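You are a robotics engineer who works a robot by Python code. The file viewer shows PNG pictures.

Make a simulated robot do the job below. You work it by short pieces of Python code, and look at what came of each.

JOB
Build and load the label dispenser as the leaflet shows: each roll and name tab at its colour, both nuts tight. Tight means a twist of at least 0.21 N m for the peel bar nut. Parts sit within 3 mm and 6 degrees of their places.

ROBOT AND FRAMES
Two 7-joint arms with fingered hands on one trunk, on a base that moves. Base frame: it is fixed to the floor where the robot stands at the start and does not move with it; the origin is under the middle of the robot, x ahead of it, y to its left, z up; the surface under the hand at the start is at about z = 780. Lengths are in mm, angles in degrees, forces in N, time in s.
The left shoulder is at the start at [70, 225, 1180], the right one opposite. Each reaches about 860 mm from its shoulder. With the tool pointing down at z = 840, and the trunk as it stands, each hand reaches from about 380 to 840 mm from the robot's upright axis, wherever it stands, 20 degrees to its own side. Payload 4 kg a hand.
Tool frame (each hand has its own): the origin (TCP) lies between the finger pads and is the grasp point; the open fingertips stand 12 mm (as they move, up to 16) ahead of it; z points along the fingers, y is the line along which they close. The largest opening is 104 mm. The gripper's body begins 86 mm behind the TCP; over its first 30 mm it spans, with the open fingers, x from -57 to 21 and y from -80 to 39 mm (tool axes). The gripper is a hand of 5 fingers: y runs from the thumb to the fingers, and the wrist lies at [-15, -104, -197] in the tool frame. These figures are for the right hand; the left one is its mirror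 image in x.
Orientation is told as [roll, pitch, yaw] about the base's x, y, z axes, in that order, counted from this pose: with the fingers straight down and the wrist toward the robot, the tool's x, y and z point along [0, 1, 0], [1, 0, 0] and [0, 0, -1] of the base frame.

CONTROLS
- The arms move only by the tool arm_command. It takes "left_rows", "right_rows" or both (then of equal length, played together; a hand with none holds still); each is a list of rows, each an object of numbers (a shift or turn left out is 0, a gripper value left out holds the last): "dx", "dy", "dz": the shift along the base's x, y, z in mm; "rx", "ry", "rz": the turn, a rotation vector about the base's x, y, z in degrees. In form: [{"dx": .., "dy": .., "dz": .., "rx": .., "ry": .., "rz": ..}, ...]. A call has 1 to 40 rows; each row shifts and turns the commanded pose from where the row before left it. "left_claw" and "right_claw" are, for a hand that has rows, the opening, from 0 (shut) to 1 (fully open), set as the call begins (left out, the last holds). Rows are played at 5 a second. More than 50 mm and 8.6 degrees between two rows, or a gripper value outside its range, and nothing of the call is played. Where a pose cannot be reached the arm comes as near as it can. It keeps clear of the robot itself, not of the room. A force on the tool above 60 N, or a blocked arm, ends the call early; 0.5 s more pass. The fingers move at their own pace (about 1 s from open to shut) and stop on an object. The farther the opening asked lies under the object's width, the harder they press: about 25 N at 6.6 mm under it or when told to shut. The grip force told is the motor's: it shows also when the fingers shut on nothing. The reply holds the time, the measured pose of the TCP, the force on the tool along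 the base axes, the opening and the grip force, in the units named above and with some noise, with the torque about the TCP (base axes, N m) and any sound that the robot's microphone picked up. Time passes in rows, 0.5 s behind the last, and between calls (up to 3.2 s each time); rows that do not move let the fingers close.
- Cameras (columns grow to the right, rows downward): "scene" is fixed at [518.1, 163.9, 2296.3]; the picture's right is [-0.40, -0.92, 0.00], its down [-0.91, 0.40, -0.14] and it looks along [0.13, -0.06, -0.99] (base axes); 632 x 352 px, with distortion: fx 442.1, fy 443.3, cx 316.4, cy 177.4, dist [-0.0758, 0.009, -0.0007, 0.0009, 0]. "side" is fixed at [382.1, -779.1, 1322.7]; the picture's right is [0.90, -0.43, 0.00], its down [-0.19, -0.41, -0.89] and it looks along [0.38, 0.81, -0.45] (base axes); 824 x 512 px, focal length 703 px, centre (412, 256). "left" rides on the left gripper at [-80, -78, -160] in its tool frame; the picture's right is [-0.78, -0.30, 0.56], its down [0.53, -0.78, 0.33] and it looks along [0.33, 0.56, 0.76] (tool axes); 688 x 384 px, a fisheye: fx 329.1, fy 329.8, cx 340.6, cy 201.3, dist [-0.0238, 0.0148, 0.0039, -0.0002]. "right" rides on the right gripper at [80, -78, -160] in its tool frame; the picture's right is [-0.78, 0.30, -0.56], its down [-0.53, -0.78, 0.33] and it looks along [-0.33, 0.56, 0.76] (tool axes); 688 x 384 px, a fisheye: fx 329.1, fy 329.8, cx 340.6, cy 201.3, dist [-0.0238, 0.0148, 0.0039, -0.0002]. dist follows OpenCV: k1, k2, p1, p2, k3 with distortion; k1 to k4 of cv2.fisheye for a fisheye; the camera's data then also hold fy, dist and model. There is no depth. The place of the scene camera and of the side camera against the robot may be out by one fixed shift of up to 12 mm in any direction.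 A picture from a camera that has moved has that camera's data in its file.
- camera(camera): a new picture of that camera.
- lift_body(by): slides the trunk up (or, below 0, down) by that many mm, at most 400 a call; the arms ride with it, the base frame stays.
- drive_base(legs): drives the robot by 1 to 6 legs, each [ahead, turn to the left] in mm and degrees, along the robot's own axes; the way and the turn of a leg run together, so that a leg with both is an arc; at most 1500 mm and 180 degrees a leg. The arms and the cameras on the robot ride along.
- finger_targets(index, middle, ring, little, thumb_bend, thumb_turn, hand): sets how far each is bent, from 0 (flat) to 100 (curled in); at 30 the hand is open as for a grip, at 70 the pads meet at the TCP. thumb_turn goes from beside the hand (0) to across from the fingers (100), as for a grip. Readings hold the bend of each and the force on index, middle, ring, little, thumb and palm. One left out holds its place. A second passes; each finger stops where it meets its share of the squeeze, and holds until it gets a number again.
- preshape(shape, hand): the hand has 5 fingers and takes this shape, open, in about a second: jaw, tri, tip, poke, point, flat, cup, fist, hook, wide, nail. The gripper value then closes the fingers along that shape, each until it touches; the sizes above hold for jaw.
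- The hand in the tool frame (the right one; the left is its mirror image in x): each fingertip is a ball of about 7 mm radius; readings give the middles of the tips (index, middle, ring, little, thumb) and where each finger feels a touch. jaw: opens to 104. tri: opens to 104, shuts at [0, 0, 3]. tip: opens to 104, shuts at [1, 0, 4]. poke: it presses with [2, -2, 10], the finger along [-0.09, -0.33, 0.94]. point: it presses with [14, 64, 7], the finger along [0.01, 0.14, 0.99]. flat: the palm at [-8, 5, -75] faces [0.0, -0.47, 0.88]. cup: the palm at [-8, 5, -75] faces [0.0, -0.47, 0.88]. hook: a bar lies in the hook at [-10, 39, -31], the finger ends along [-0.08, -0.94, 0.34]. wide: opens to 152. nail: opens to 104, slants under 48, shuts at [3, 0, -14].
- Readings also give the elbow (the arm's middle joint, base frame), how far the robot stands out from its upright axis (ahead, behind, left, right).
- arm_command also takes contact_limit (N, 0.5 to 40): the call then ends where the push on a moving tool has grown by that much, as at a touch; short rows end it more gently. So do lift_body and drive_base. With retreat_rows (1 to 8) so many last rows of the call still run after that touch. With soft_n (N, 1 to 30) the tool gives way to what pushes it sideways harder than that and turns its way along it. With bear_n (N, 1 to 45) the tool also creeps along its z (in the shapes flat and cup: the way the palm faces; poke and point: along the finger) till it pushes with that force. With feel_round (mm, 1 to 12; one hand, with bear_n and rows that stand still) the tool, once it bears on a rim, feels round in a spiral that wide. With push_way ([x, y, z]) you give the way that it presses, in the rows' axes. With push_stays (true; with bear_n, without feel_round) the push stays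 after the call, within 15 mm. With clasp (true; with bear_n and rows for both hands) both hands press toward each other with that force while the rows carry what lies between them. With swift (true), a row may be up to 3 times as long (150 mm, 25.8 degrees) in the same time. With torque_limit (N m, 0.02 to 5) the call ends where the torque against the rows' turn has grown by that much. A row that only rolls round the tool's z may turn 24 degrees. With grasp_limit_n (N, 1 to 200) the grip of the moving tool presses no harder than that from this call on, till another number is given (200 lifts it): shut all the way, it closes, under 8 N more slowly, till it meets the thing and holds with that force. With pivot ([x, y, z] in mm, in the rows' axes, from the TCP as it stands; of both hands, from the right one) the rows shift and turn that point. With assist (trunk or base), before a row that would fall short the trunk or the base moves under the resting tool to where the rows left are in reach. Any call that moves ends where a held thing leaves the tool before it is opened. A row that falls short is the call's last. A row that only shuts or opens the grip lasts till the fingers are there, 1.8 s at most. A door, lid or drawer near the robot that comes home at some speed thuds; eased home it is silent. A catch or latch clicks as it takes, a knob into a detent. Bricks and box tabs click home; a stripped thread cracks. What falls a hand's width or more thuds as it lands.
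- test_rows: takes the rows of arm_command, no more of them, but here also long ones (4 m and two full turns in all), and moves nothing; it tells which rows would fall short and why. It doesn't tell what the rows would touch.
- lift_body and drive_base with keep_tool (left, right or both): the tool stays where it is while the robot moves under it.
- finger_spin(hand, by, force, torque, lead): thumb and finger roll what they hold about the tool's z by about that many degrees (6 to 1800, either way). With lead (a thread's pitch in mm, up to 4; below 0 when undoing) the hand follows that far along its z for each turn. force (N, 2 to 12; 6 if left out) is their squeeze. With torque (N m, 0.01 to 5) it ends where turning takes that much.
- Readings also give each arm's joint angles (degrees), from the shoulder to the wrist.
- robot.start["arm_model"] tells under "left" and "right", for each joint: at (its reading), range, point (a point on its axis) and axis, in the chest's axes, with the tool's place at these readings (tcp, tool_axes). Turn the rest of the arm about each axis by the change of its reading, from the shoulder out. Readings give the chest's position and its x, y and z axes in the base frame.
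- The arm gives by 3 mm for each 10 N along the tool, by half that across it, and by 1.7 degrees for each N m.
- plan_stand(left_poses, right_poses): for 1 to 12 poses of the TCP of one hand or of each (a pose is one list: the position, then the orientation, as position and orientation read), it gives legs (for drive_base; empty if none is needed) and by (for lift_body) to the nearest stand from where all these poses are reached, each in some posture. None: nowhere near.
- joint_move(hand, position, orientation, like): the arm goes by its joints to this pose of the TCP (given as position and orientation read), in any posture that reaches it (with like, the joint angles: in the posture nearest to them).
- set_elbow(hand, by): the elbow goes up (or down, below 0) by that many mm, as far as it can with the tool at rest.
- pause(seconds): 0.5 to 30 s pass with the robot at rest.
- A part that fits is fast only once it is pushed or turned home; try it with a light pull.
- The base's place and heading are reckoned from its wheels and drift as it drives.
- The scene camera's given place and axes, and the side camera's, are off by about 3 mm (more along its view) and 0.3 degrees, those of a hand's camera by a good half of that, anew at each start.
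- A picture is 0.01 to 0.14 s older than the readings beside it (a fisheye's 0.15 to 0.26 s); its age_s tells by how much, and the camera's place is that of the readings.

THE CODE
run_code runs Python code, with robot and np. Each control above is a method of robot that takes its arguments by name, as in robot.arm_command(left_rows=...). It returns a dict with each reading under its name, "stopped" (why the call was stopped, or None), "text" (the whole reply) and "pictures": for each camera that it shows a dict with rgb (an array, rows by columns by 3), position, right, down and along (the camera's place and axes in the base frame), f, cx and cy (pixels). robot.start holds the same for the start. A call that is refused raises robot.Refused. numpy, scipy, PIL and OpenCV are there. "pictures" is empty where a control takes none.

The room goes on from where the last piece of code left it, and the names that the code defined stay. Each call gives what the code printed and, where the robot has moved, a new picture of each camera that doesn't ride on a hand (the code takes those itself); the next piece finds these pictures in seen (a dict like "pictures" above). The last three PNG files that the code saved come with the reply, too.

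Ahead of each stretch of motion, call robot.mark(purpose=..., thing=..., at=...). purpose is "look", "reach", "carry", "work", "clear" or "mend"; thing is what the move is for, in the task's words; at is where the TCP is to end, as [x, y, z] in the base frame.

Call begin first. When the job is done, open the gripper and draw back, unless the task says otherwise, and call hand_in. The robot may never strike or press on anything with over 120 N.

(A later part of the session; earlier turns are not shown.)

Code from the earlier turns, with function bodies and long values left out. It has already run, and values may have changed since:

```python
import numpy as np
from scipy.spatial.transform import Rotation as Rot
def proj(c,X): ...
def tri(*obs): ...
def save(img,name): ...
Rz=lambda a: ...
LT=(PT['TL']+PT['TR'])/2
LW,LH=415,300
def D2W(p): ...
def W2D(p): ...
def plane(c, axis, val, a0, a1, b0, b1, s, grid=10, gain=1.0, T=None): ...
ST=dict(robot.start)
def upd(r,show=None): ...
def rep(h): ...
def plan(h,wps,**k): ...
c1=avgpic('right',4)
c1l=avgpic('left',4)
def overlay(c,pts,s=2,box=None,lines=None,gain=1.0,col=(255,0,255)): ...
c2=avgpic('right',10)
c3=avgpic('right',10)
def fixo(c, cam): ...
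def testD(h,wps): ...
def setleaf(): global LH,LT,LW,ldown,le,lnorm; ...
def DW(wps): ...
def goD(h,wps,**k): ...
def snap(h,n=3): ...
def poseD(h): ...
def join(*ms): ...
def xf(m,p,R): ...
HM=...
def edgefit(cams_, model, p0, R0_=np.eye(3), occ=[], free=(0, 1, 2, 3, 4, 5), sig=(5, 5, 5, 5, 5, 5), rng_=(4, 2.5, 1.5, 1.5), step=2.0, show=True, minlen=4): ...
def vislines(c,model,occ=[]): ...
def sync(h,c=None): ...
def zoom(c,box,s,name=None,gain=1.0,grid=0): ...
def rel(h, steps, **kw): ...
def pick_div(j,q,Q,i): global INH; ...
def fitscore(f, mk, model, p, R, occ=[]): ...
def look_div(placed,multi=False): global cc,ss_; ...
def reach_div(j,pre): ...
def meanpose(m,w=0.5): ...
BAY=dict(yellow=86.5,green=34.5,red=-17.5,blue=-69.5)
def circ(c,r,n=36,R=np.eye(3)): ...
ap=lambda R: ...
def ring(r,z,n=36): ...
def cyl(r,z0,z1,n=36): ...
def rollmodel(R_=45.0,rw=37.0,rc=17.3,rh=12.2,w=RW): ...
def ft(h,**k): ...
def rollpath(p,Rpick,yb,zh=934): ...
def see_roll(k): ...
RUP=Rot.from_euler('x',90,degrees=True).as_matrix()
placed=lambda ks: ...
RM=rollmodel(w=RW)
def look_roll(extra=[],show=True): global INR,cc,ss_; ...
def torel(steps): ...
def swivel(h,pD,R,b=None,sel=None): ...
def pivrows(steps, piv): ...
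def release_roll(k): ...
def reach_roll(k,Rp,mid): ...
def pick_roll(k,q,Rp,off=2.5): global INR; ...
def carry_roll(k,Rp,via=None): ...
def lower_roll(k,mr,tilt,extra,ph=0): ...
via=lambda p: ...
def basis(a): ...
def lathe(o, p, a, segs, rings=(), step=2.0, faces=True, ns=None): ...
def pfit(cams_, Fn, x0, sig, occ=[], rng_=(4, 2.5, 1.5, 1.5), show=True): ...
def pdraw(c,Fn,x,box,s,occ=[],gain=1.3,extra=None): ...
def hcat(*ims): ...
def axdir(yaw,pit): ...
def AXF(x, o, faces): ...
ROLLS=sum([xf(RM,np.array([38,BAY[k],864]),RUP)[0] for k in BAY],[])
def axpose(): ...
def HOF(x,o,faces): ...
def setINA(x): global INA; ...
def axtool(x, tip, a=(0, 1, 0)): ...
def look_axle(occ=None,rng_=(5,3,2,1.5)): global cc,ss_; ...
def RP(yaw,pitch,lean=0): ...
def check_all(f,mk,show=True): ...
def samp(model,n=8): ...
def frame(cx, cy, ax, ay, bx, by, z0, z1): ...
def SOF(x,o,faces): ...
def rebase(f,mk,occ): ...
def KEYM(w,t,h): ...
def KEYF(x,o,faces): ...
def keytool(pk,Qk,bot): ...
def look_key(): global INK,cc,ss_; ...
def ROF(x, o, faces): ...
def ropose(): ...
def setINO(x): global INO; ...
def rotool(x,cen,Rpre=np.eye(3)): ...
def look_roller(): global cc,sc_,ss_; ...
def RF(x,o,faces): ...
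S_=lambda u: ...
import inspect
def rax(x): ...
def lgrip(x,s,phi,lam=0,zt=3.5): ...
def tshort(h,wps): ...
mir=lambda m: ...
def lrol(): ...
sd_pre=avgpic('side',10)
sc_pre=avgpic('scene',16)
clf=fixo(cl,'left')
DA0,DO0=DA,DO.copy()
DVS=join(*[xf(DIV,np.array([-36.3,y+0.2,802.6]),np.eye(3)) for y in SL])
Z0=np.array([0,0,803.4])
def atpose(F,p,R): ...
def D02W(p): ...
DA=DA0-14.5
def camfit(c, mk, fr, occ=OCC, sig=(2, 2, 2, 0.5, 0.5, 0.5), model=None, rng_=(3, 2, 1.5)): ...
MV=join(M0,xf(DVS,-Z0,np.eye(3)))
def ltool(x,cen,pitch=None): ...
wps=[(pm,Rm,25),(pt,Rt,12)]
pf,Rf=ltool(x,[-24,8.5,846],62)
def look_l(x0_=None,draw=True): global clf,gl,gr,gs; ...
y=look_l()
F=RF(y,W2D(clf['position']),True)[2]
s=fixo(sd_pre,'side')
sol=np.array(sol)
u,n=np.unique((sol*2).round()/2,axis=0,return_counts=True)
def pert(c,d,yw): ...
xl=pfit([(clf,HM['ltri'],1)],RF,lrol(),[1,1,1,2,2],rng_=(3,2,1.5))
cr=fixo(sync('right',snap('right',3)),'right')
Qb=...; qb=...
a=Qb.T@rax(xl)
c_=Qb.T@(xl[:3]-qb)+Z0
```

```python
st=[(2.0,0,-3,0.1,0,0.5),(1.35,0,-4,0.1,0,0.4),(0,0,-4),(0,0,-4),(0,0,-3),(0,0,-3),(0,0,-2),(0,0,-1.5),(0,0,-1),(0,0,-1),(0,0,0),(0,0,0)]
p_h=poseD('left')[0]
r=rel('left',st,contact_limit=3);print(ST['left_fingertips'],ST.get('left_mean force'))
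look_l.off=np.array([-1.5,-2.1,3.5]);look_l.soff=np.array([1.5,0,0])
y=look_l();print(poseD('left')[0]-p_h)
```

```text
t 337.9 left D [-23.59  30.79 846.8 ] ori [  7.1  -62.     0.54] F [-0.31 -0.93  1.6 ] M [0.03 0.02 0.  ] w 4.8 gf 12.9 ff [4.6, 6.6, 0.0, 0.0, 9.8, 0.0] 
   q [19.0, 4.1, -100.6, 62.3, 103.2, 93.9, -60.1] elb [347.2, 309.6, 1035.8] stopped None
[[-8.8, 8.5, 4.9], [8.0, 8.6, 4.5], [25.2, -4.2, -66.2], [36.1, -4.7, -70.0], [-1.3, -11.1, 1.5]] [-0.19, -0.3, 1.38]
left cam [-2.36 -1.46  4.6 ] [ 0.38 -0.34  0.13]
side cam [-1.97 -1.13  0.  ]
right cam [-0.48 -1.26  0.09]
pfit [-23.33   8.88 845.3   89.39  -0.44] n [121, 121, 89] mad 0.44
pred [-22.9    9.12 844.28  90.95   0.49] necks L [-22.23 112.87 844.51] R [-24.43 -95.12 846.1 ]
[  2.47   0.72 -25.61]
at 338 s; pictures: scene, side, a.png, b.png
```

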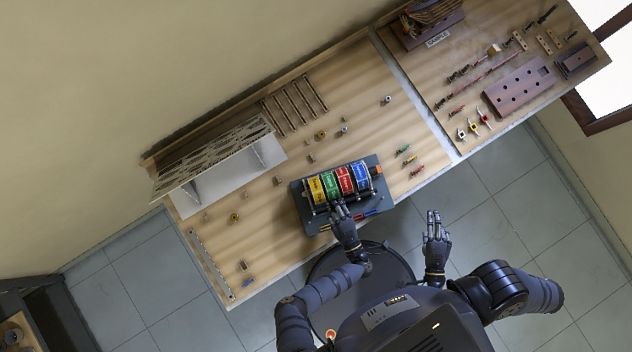

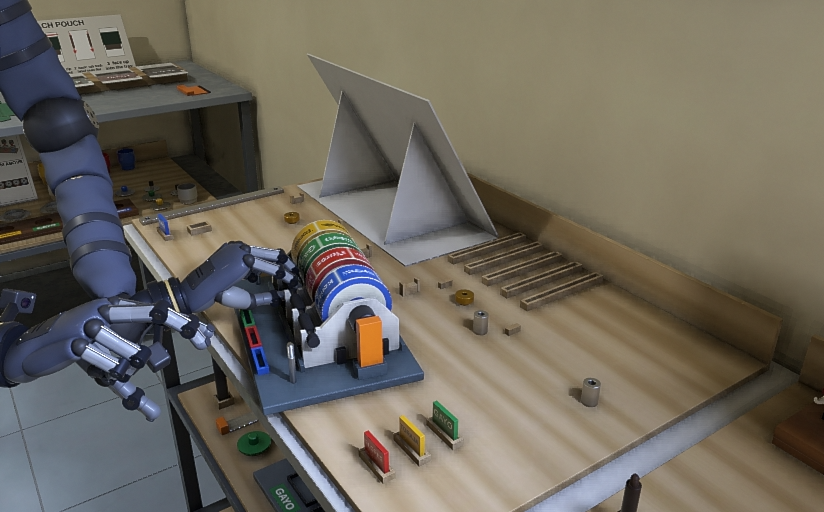

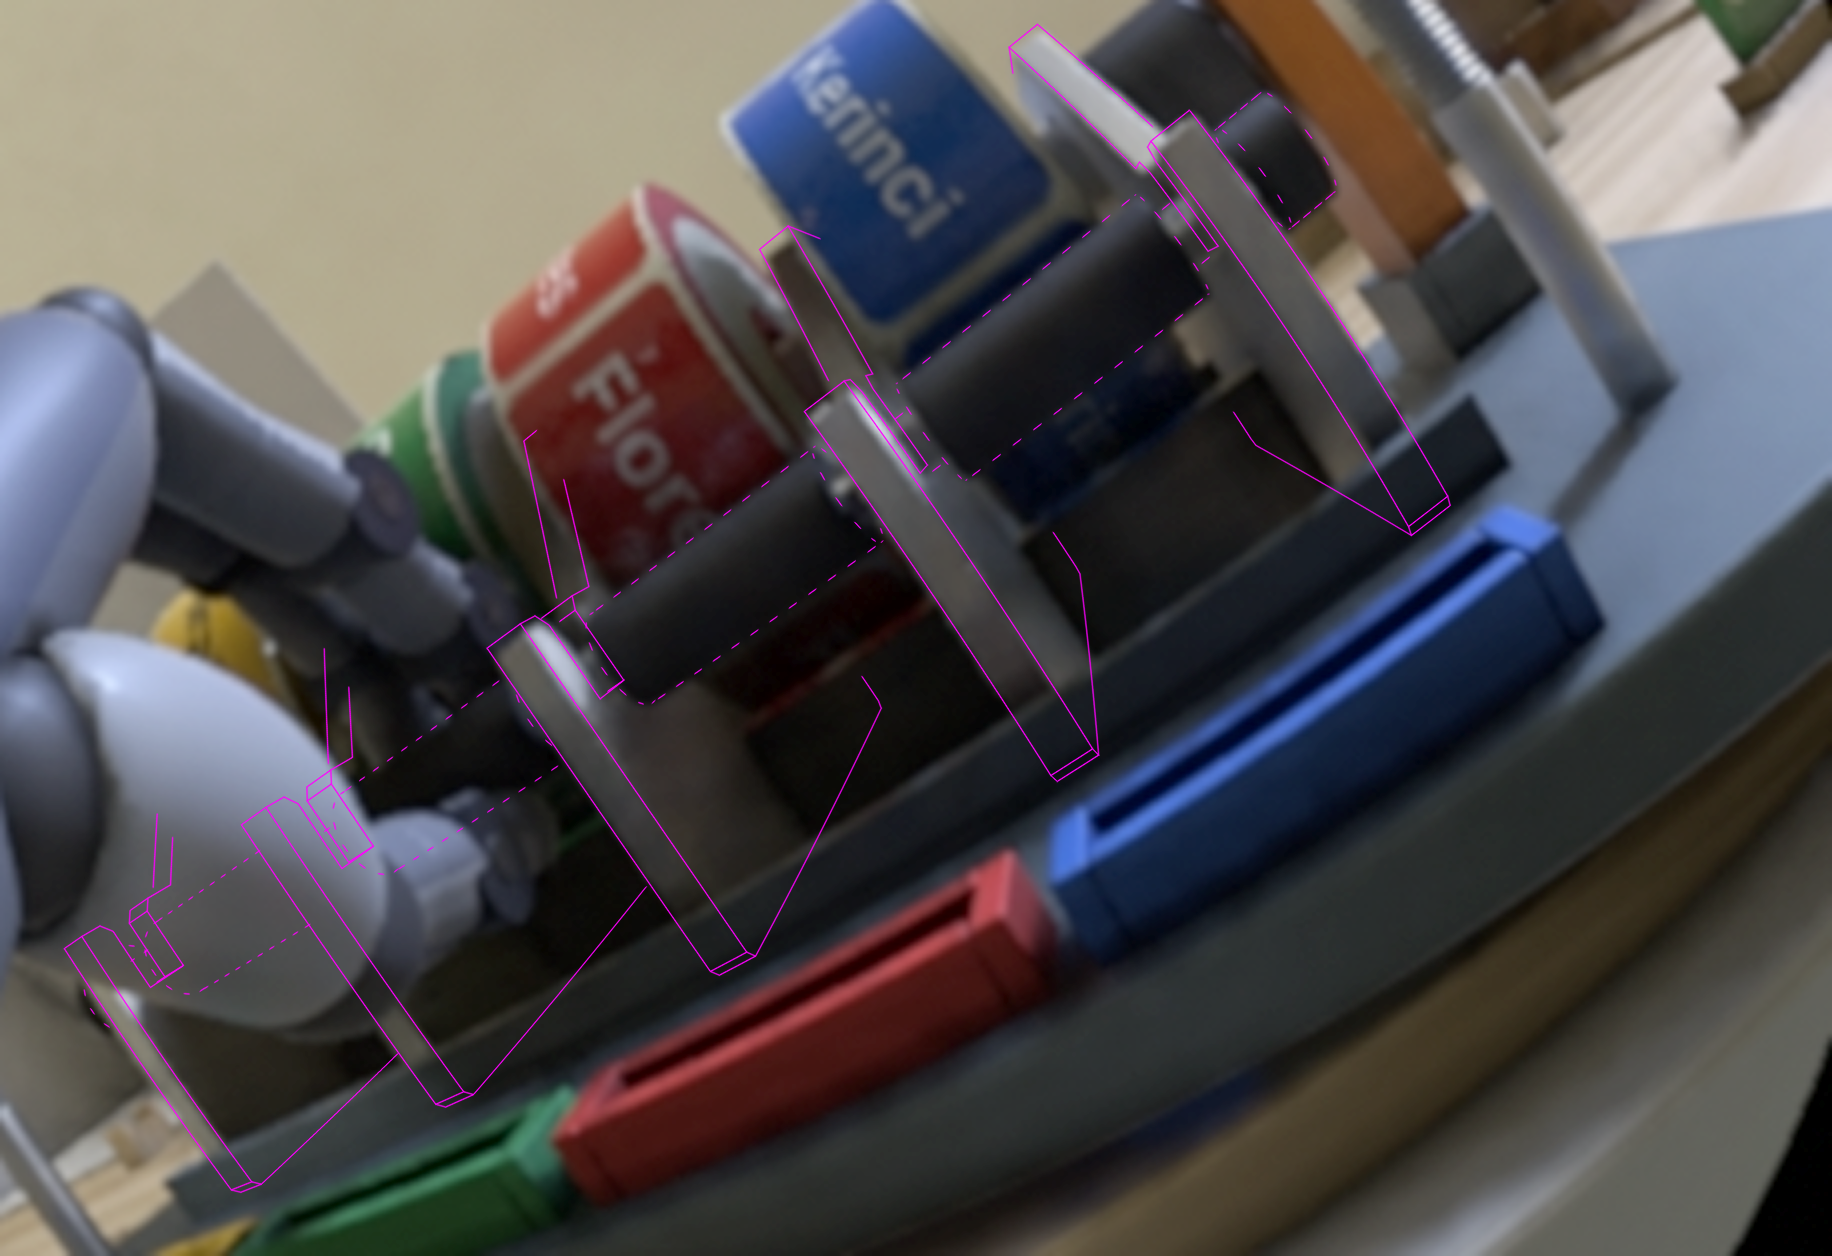

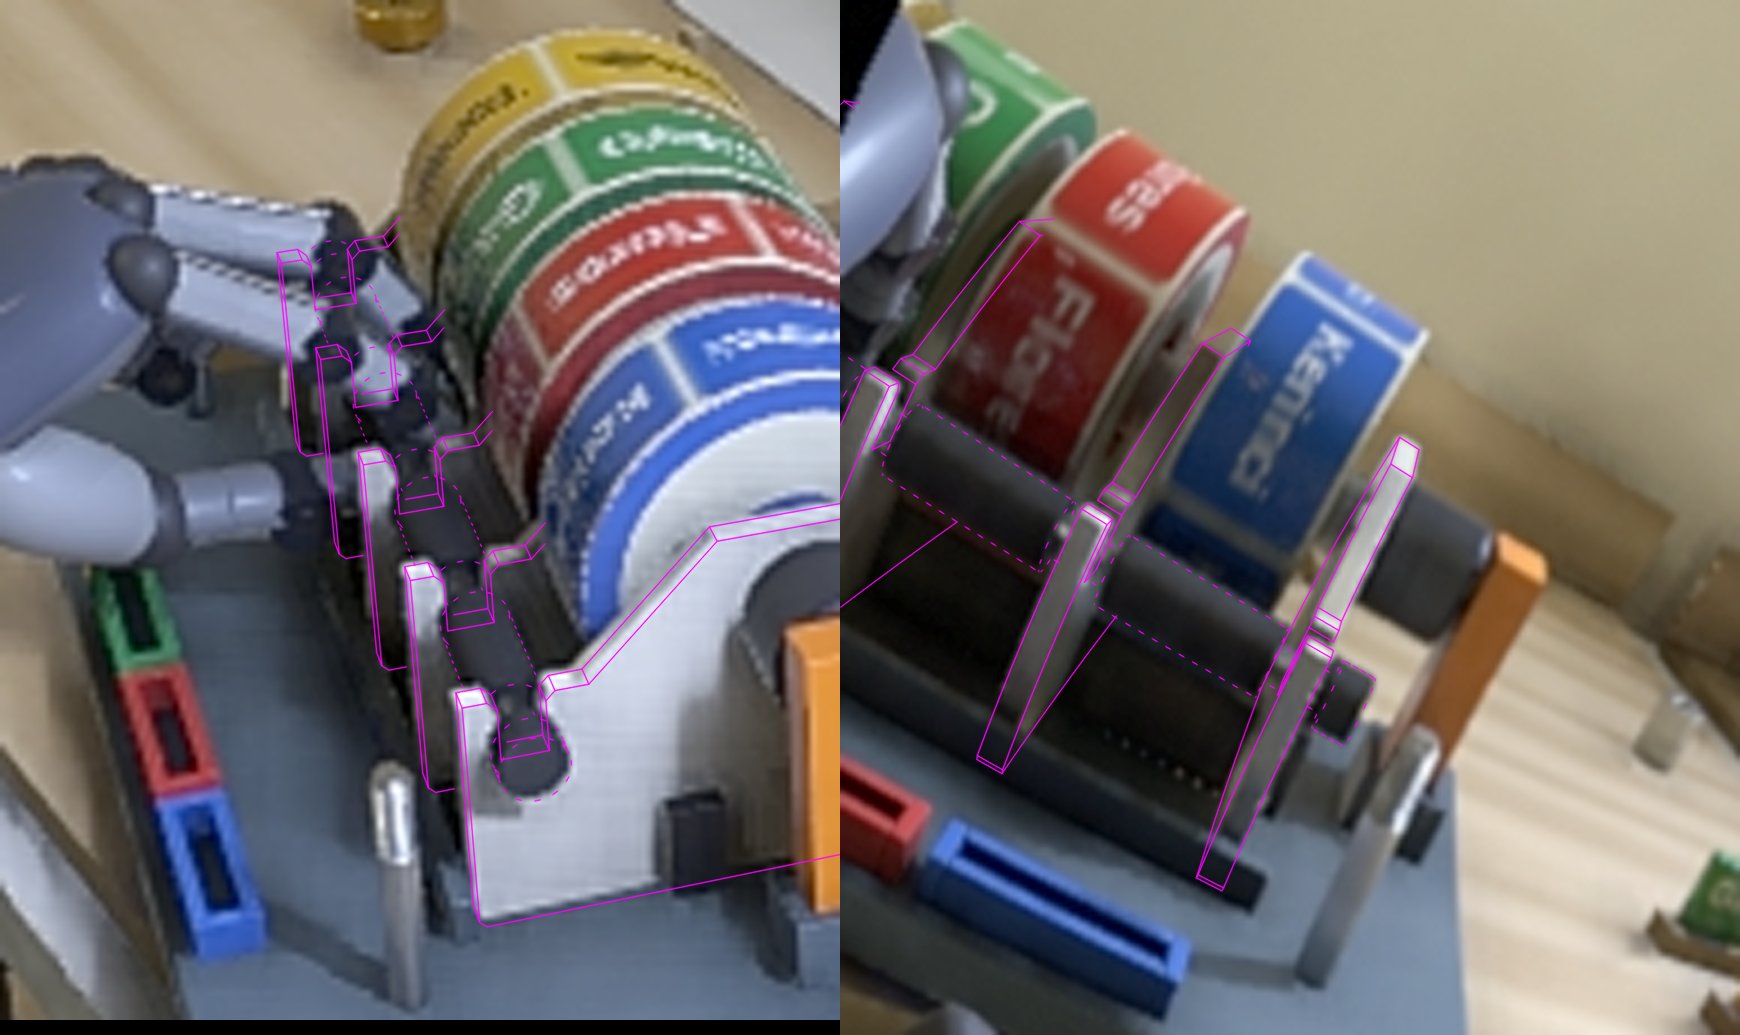

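```python
ROLLER=RF(np.array([-24,8.5,846.5,90,0]),np.array([0,0,2000.]),True)[2]
scp=fixo(sc_pre,'scene');gc,q,Q=camfit(scp,None,(0,1,5),occ=ROLLS,model=MV);print(q)
sdp=fixo(sd_pre,'side');sdp['position']=sdp['position']+Rz(DA)@[1.5,0,0];gsp,q,Q=camfit(sdp,None,(0,1),occ=ROLLS,model=MV);print(q)
def rollfit(cams_,ks=BAY,st=(0,-5,5),free=(0,1,2,3,5)):
    out={}
    for k in ks:
        oc=DVS[0]+placed([a for a in BAY if a!=k])+ROLLER;bs=[]
        for dy in st:
            q,Q=edgefit(cams_,RM,np.array([38,BAY[k]+dy,864.5]),RUP,occ=oc,free=free,sig=(.5,3,.5,1.5,1,1.5),show=False,rng_=(4,3,2,1.5))
            bs.append((sum(fitscore(c,mk,RM,q,Q,oc) for c,mk,w in cams_),q,Q))
        bs.sort(key=lambda b:-b[0]);out[k]=bs[0][1:];print(k,'dy',[(round(b[0]),round(b[1][1]-BAY[k],1)) for b in bs],bs[0][1].round(1),bs[0][2][:,2].round(3))
    return out
ro=rollfit([(gc,None,1)]);print();ro2=rollfit([(gr,HM['open'],1),(gsp,None,1),(gc,None,1)])
save(plane(gc,'z',900,-30,100,-130,140,6,grid=10),'a.png')
save(overlay(gsp,None,8,(270,210,410,350),vislines(gsp,join(*[xf(RM,*v) for v in ro2.values()]),DVS[0]),1.2),'b.png')
```

```text
[-0.06 -0.41  0.  ]
[-2.11  0.22  0.  ]
yellow dy [(32, np.float64(-5.6)), (32, np.float64(-5.6)), (32, np.float64(-5.6))] [ 38.   80.9 864.5] [ 0.01 -1.    0.02]
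green dy [(31, np.float64(-1.3)), (31, np.float64(-1.3)), (19, np.float64(3.7))] [ 38.   33.2 864.5] [ 0.01 -1.    0.05]
red dy [(31, np.float64(1.4)), (31, np.float64(1.4)), (26, np.float64(2.2))] [ 38.  -16.1 864.5] [ 0.   -1.    0.09]
blue dy [(30, np.float64(-2.1)), (30, np.float64(-2.1)), (30, np.float64(-2.1))] [ 38.  -71.6 864.5] [-0.   -0.99  0.13]

yellow dy [(65, np.float64(-5.6)), (65, np.float64(-5.6)), (65, np.float64(-5.6))] [ 36.4  80.9 865. ] [ 0.01 -1.    0.02]
green dy [(94, np.float64(-1.1)), (90, np.float64(5.6)), (88, np.float64(4.3))] [ 36.2  33.4 864.6] [ 0.01 -1.    0.05]
red dy [(121, np.float64(5.0)), (115, np.float64(1.6)), (79, np.float64(0.5))] [ 37.  -12.5 865.5] [ 0.   -1.   -0.01]
blue dy [(118, np.float64(-1.9)), (108, np.float64(-0.9)), (100, np.float64(3.3))] [ 36.7 -71.4 865. ] [-0.01 -0.99  0.12]
at 338 s; pictures: a.png, b.png
```

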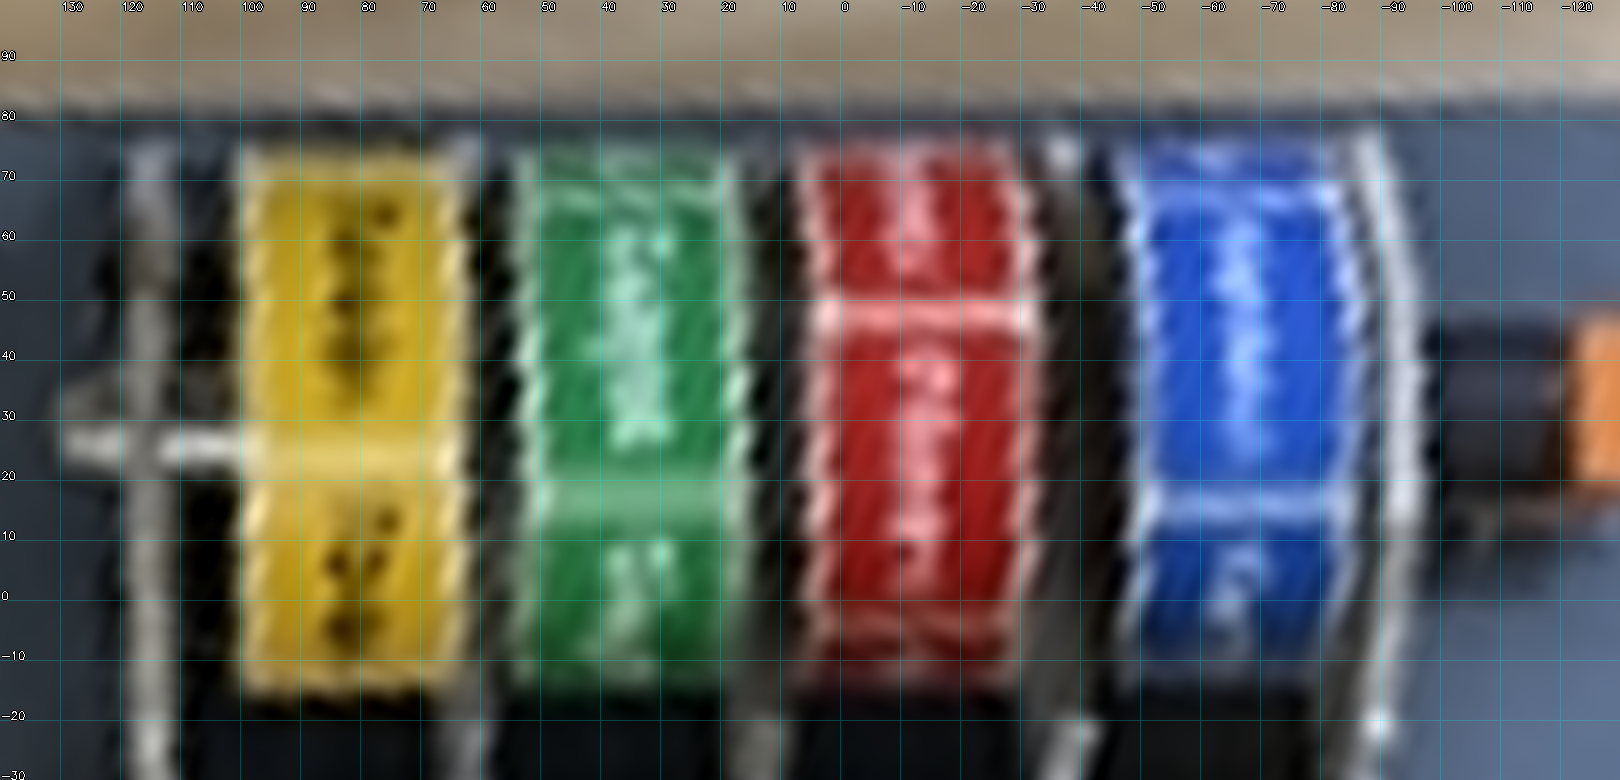

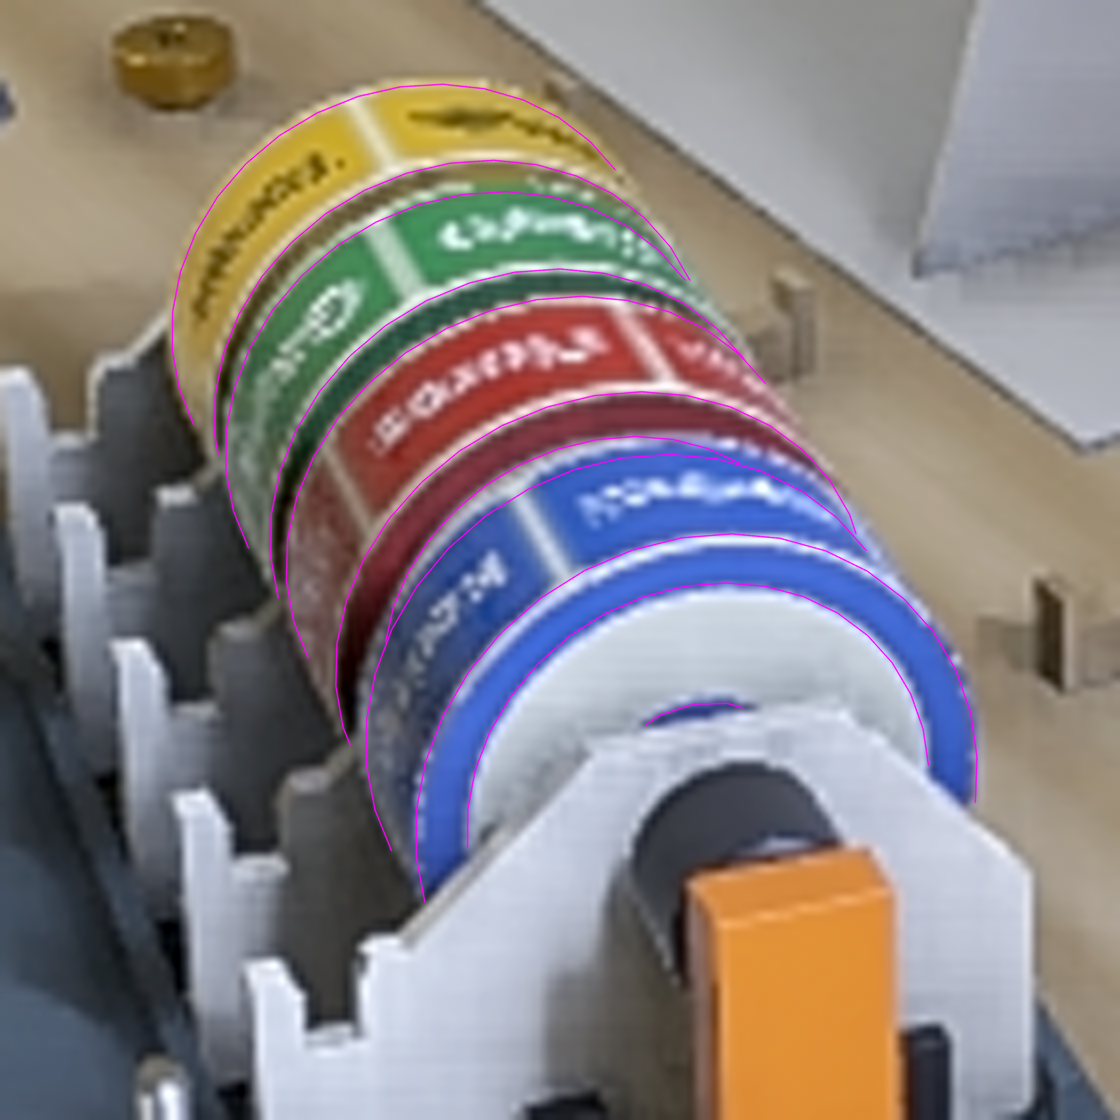

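```python
save(hcat(zoom(gsp,(345,385,475,495),8,grid=10),zoom(gr,(170,205,260,300),9,grid=10)),'a.png')
save(plane(gc,'z',815,-60,130,-330,-130,6,grid=10),'b.png')
```

```text
at 338 s; pictures: a.png, b.png
```

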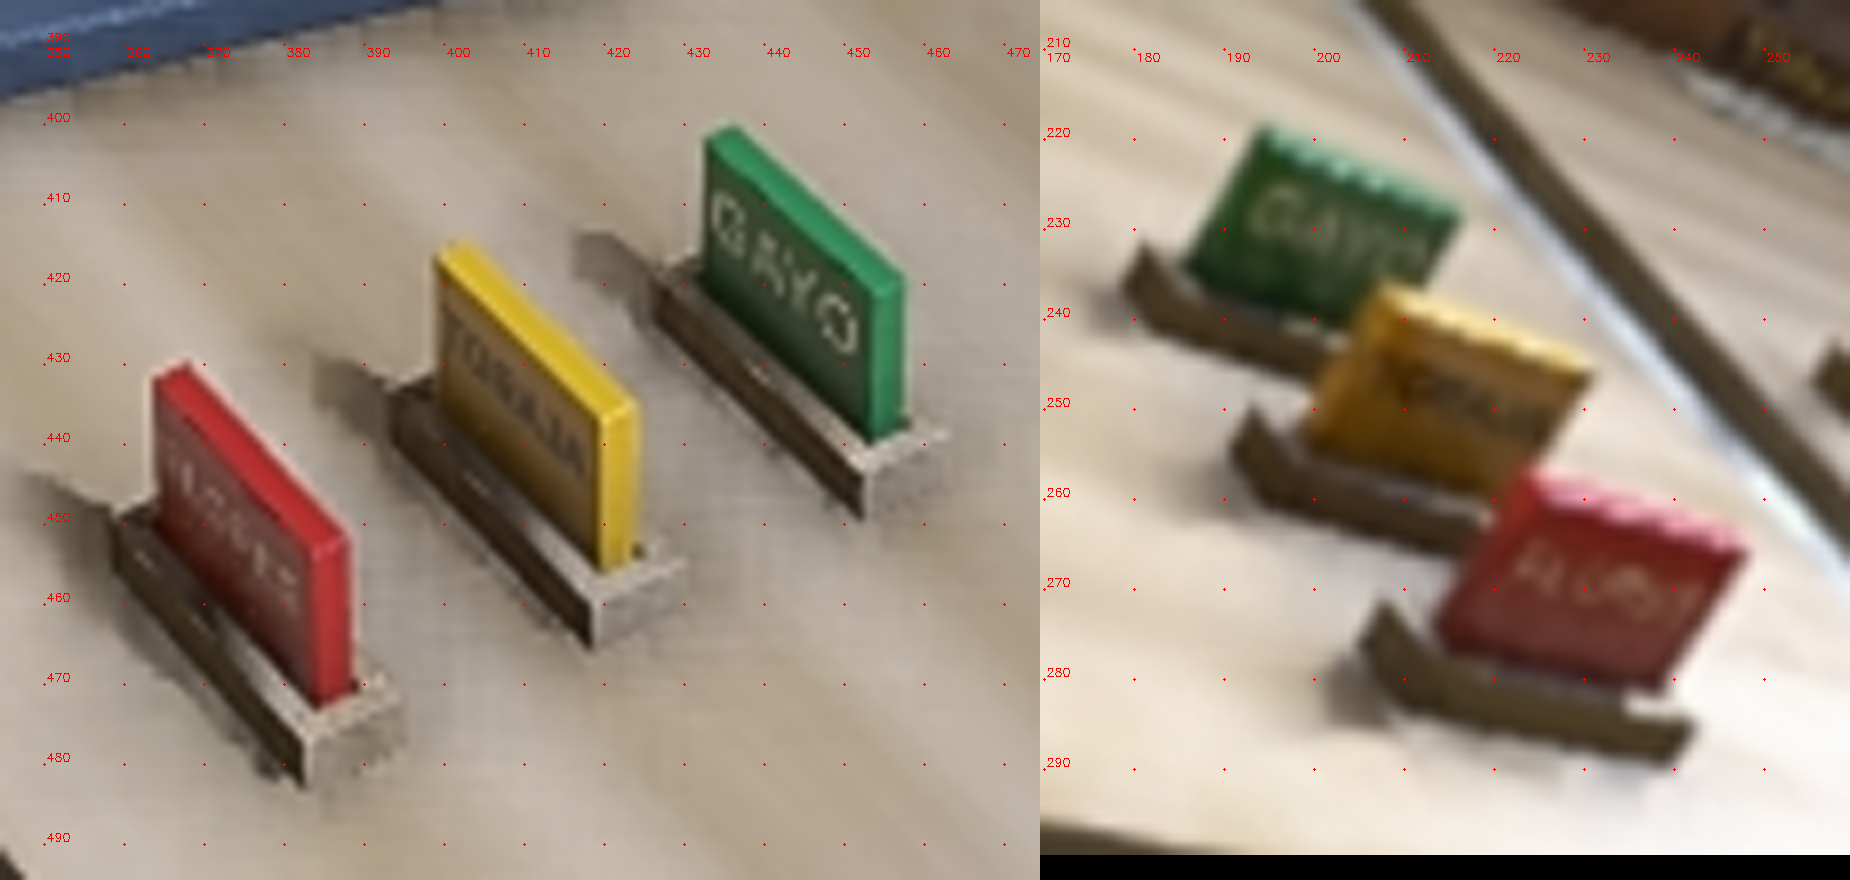

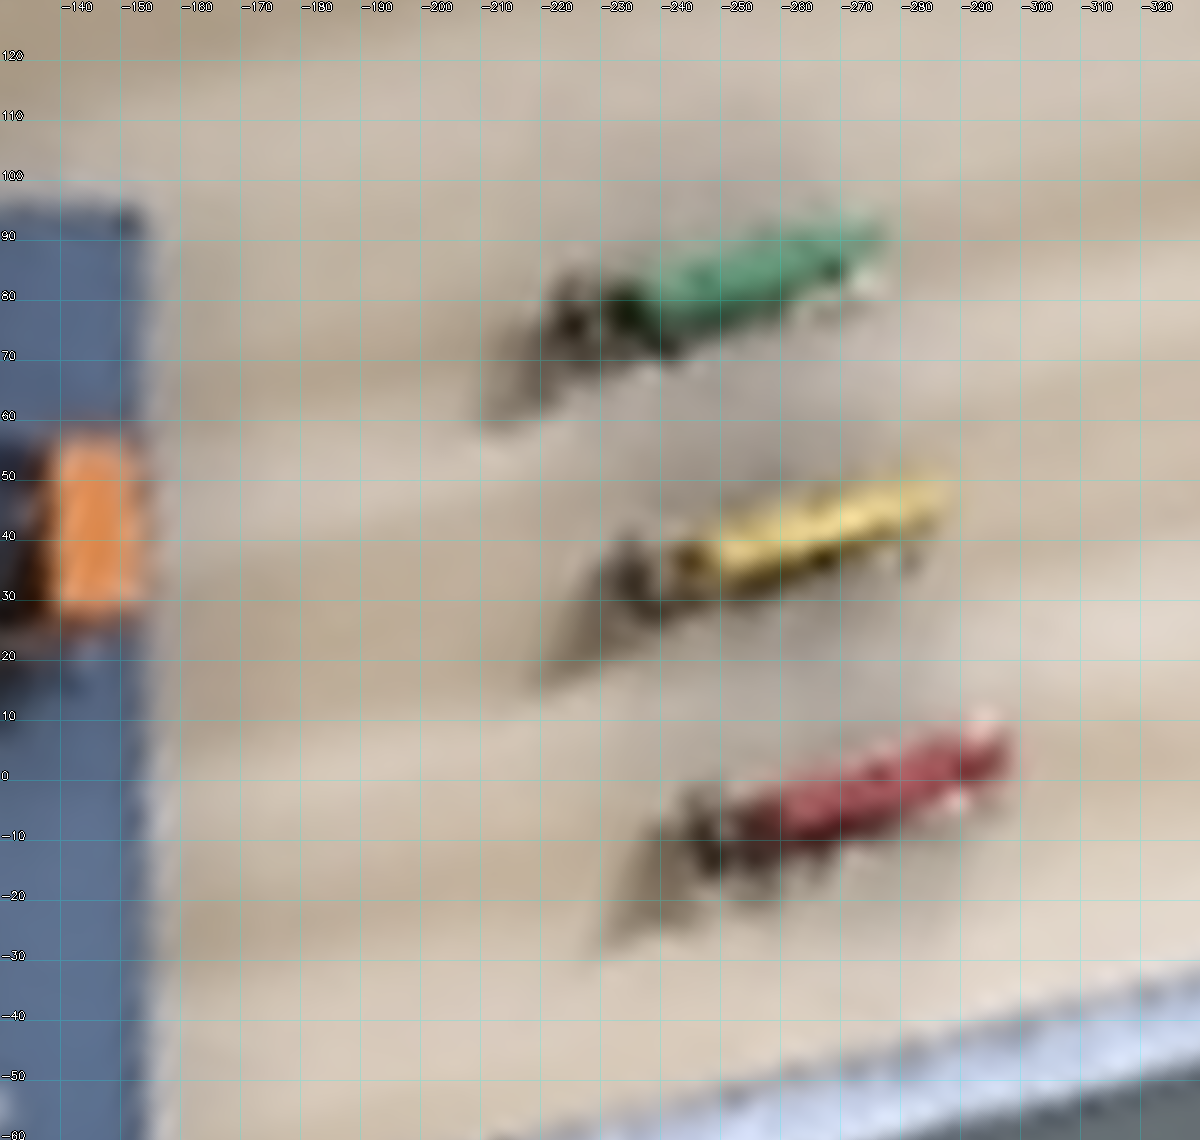

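```python
TP={'green':[((432.5,402),(193.8,218.5)),((453.6,421),(216,229))],'yellow':[((399,416.7),(206.8,236.5)),((419.5,436.7),(230.7,246.5))],'red':[((363.5,431.7),(222.5,256.5)),((383.7,453.5),(248,266.5))]}
def W2D0(p): return (np.array(p,float)-DO0)@Rz(DA0)
TAB0={}
for k,v in TP.items():
    P=[tri((gsp,a),(gr,b)) for a,b in v];print(k,[(W2D(p).round(1),W2D0(p).round(1),np.round(e,1)) for p,e in P],np.linalg.norm(P[0][0]-P[1][0]));TAB0[k]=[W2D0(p) for p,e in P]
sync('left');sync('right')
pl,Rl=poseD('left');RlW=Rz(DA)@Rl
wl=[(pl-Rl[:,2]*14,RlW,7),(pl-Rl[:,2]*40+[0,0,8],RlW,15),([-85,90,940],RP(-5,45,3),35),([-90,260,990],RP(-25,15),40)]
wr=[([-60,-205,905],RP(-12,20,2),35),([22,-186,868],RP(-5,0,4),30),([30,-180,835],RP(-5.1,0,4),15)]
def rows2(wl,wr,delay=(0,0),still=0,**k):
    a=[{}]*delay[0]+(plan('left',DW(wl),**k) if wl else []);b=[{}]*delay[1]+(plan('right',DW(wr),**k) if wr else []);n=max(len(a),len(b))+still
    return dict(left_rows=a+[{}]*(n-len(a)),right_rows=b+[{}]*(n-len(b)))
R2=rows2(wl,wr,delay=(0,0),still=2);print(len(R2['left_rows']),robot.test_rows(**R2)['text'][:600])
testD('right',[(w[0],w[1]) for w in wr]+[([30,-178,803],RP(-5.1,0,4)),([20,-90,803],RP(9,0,4))])
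```

```text
green [(array([  81. , -234.6,  823.6]), array([  11.4, -329.8,  823.6]), array([1.5, 1.3])), (array([  89.5, -274. ,  823.4]), array([   9.8, -370. ,  823.4]), array([0.1, 0.1]))] 40.22586884986084
yellow [(array([  38. , -245.1,  823.1]), array([ -32.9, -329.1,  823.1]), array([1.5, 1.3])), (array([  46.4, -284.8,  823.4]), array([ -34.7, -369.6,  823.4]), array([0., 0.]))] 40.5891696706095
red [(array([  -4.9, -255.2,  823.3]), array([ -76.9, -328.2,  823.3]), array([1.8, 1.6])), (array([   3.6, -295.9,  823.2]), array([ -78.9, -369.6,  823.2]), array([0.3, 0.2]))] 41.48911377171867
16 every row is in reach
left fingertips at the last pose, as now bent (base frame): [[548.0, 271.0, 986.0], [558.0, 286.0, 986.0], [540.0, 315.0, 1051.0], [544.0, 327.0, 1054.0], [536.0, 287.0, 983.0]]
right fingertips at the last pose, as now bent (base frame): [[677.0, -169.0, 833.0], [673.0, -186.0, 832.0], [610.0, -195.0, 891.0], [607.0, -206.0, 896.0], [569.0, -157.0, 834.0]]
every row is in reach
at 338 s; pictures: scene, side
```

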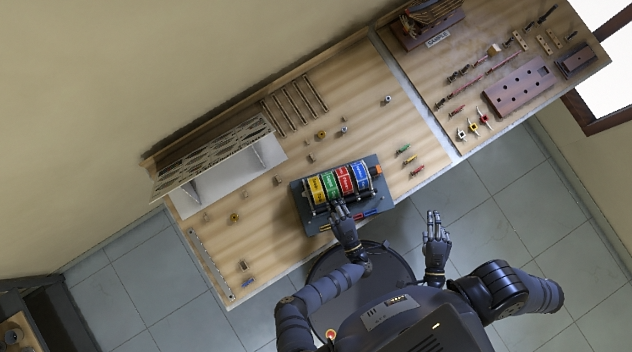

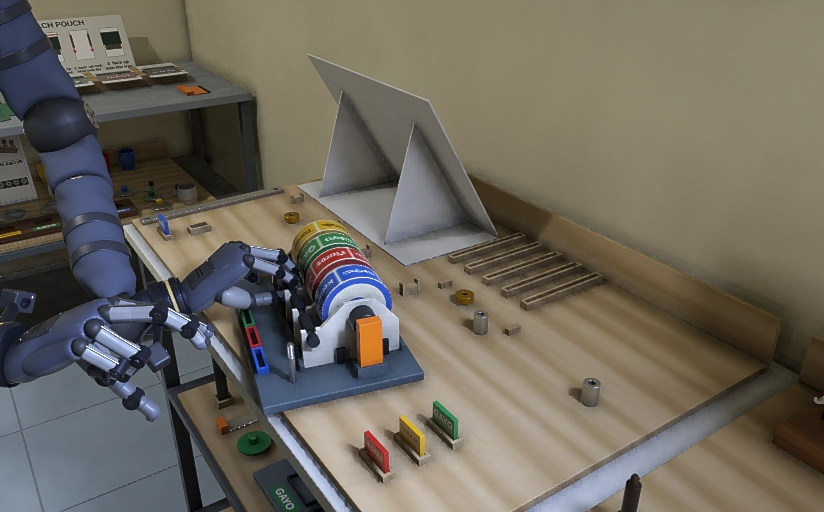

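```python
robot.mark(purpose='clear',thing='roller',at=[float(v) for v in D2W(wl[-1][0])])
z=-Rl[:,2]
r=rel('left',[(0,0,0),(0,0,0),tuple(z*1.5),tuple(z*3),tuple(z*6),tuple(z*9)],claw=0.2);print(ST['left_fingertips'])
cl=fixo(sync('left',snap('left',3)),'left');save(zoom(cl,(230,70,688,384),3,gain=1.5),'a.png')
```

```text
t 340.8 left D [-41.93  30.28 856.3 ] ori [  7.   -61.9    0.84] F [0.07 1.31 0.2 ] M [0.02 0.04 0.01] w 18.5 gf 0.2 ff [0.1, 0.0, 0.0, 0.1, 0.0, 0.1] 
   q [18.7, 5.4, -102.4, 66.5, 103.4, 96.5, -62.7] elb [343.1, 318.0, 1030.6] stopped None
[[-9.5, 18.2, 5.3], [8.8, 17.6, 4.2], [23.9, -6.4, -55.1], [35.8, -8.3, -61.7], [0.2, -17.8, 2.9]]
at 341 s; pictures: scene, side, a.png
```

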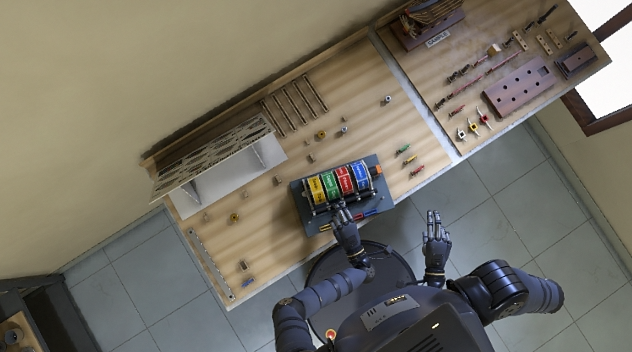

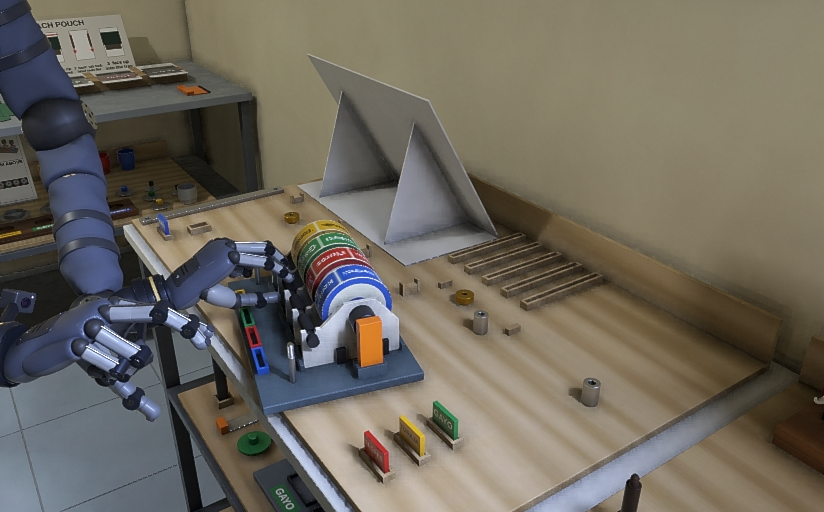

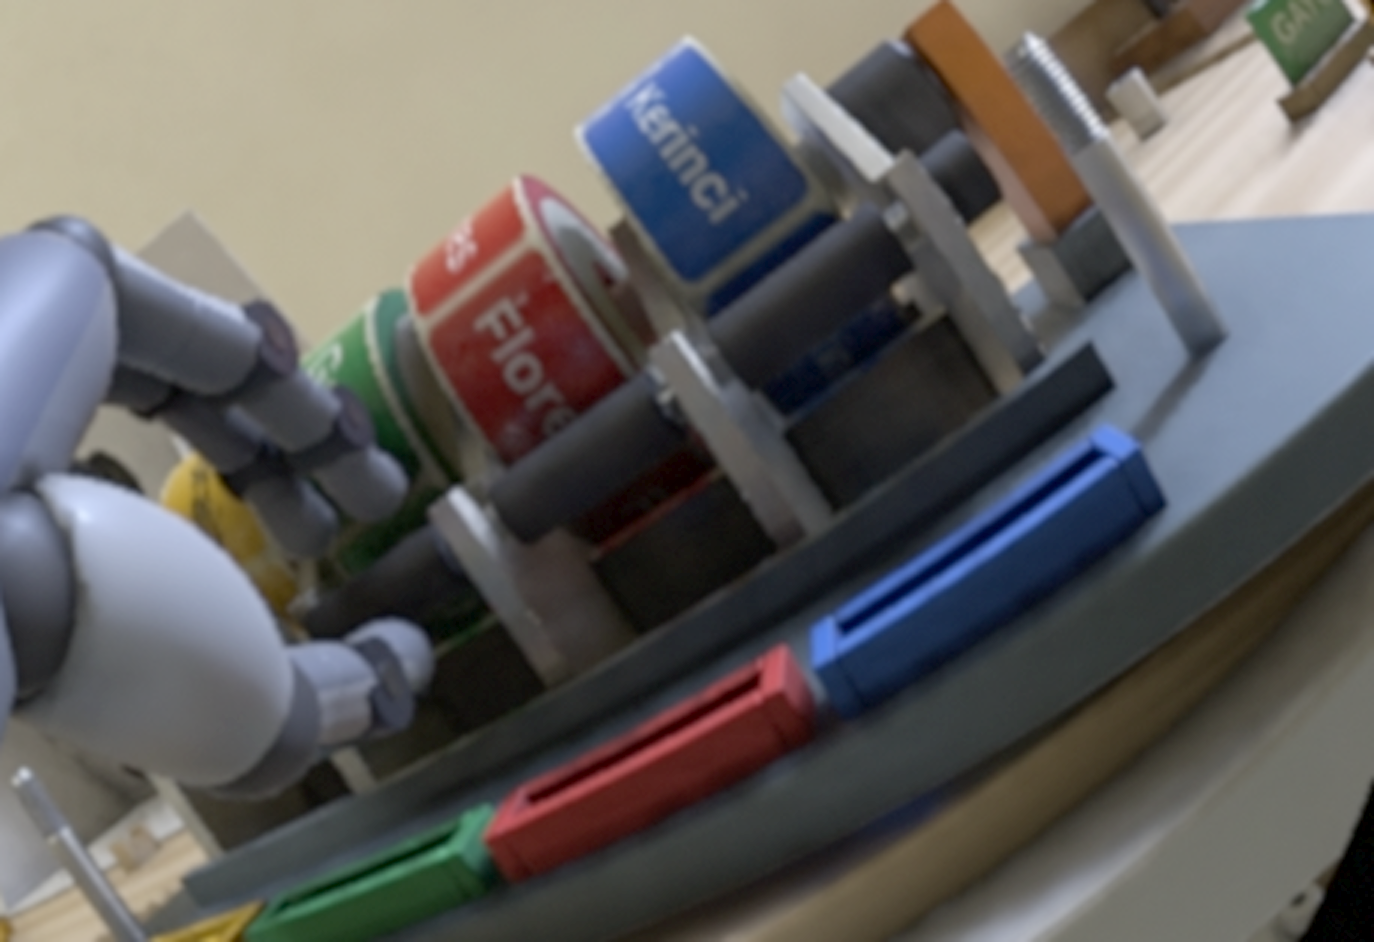

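```python
pl,Rl=poseD('left');RlW=Rz(DA)@Rl
wl=[(pl-Rl[:,2]*22+[0,0,8],RlW,18),([-85,95,935],RP(-5,42,3),35),([-105,385,985],RP(-40,8),42)]
R2=rows2(wl,wr,still=2);t=robot.test_rows(**R2)['text'].split('\n')[0];print(len(R2['left_rows']),t)
if t.startswith('every'):
    robot.mark(purpose='mend',thing='dispenser',at=[float(v) for v in D2W([30,-178,803])])
    upd(robot.arm_command(**R2,right_claw=0.95),'right');rep('left');print(ST['right_fingertips'])
    cr=fixo(sync('right',snap('right',4)),'right');cl=fixo(sync('left',snap('left',4)),'left');c_push=cr;c_lwait=cl
    gr,q,Q=camfit(cr,HM['open'],(0,1,2,5),occ=ROLLS+ROLLER,model=MV);print(q,np.degrees(Rot.from_matrix(Q).as_rotvec()))
    p,R=poseD('right');print(p,[(Q.T@(p+R@np.array(t_)-q-Z0)+Z0).round(1) for t_ in ST['right_fingertips']])
    save(overlay(gr,None,2.6,None,vislines(gr,xf(MV,Z0,np.eye(3)),ROLLS+ROLLER),1.3),'a.png');save(zoom(cl,(0,0,688,384),2.4),'b.png')
```

```text
15 left hand would fall short: row 12, 13 (row 12: joint 5 at its end (1 is at the shoulder); short by 38.0 mm and 7.0 degrees; another posture of the arm reaches the last pose; with assist the robot looks for a place from which the rows are in reach)
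at 341 s; pictures: scene, side
```

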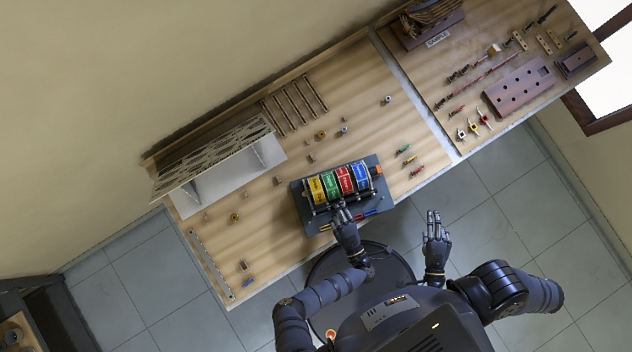

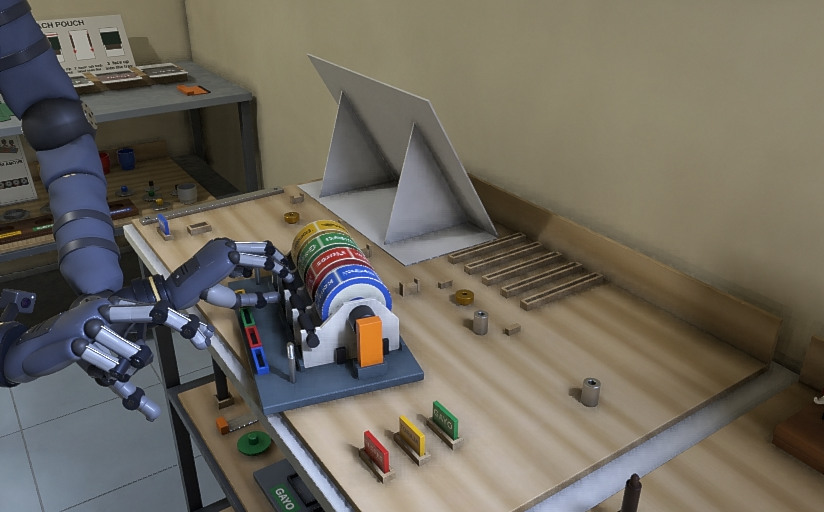

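```python
for nm in['c1','c1l','c2','c3','c4']:
    c=globals()[nm];print(nm,W2D0(c['position']).round(0),np.round(c['along'],2))
save(hcat(zoom(c1,(0,0,688,384),1.4),zoom(c1l,(0,0,688,384),1.4)),'a.png')
save(hcat(zoom(c2,(0,0,688,384),1.4),zoom(c3,(0,0,688,384),1.4)),'b.png')
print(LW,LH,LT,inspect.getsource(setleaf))
```

```text
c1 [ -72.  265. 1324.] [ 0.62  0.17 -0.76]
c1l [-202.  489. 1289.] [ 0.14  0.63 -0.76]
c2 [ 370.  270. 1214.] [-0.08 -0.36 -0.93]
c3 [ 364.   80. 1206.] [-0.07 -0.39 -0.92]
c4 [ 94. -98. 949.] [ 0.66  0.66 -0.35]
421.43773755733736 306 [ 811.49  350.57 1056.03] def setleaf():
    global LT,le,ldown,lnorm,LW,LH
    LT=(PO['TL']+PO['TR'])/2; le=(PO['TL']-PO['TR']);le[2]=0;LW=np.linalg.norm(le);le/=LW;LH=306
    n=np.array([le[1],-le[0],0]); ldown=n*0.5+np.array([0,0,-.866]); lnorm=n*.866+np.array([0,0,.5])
at 341 s; pictures: a.png, b.png
```

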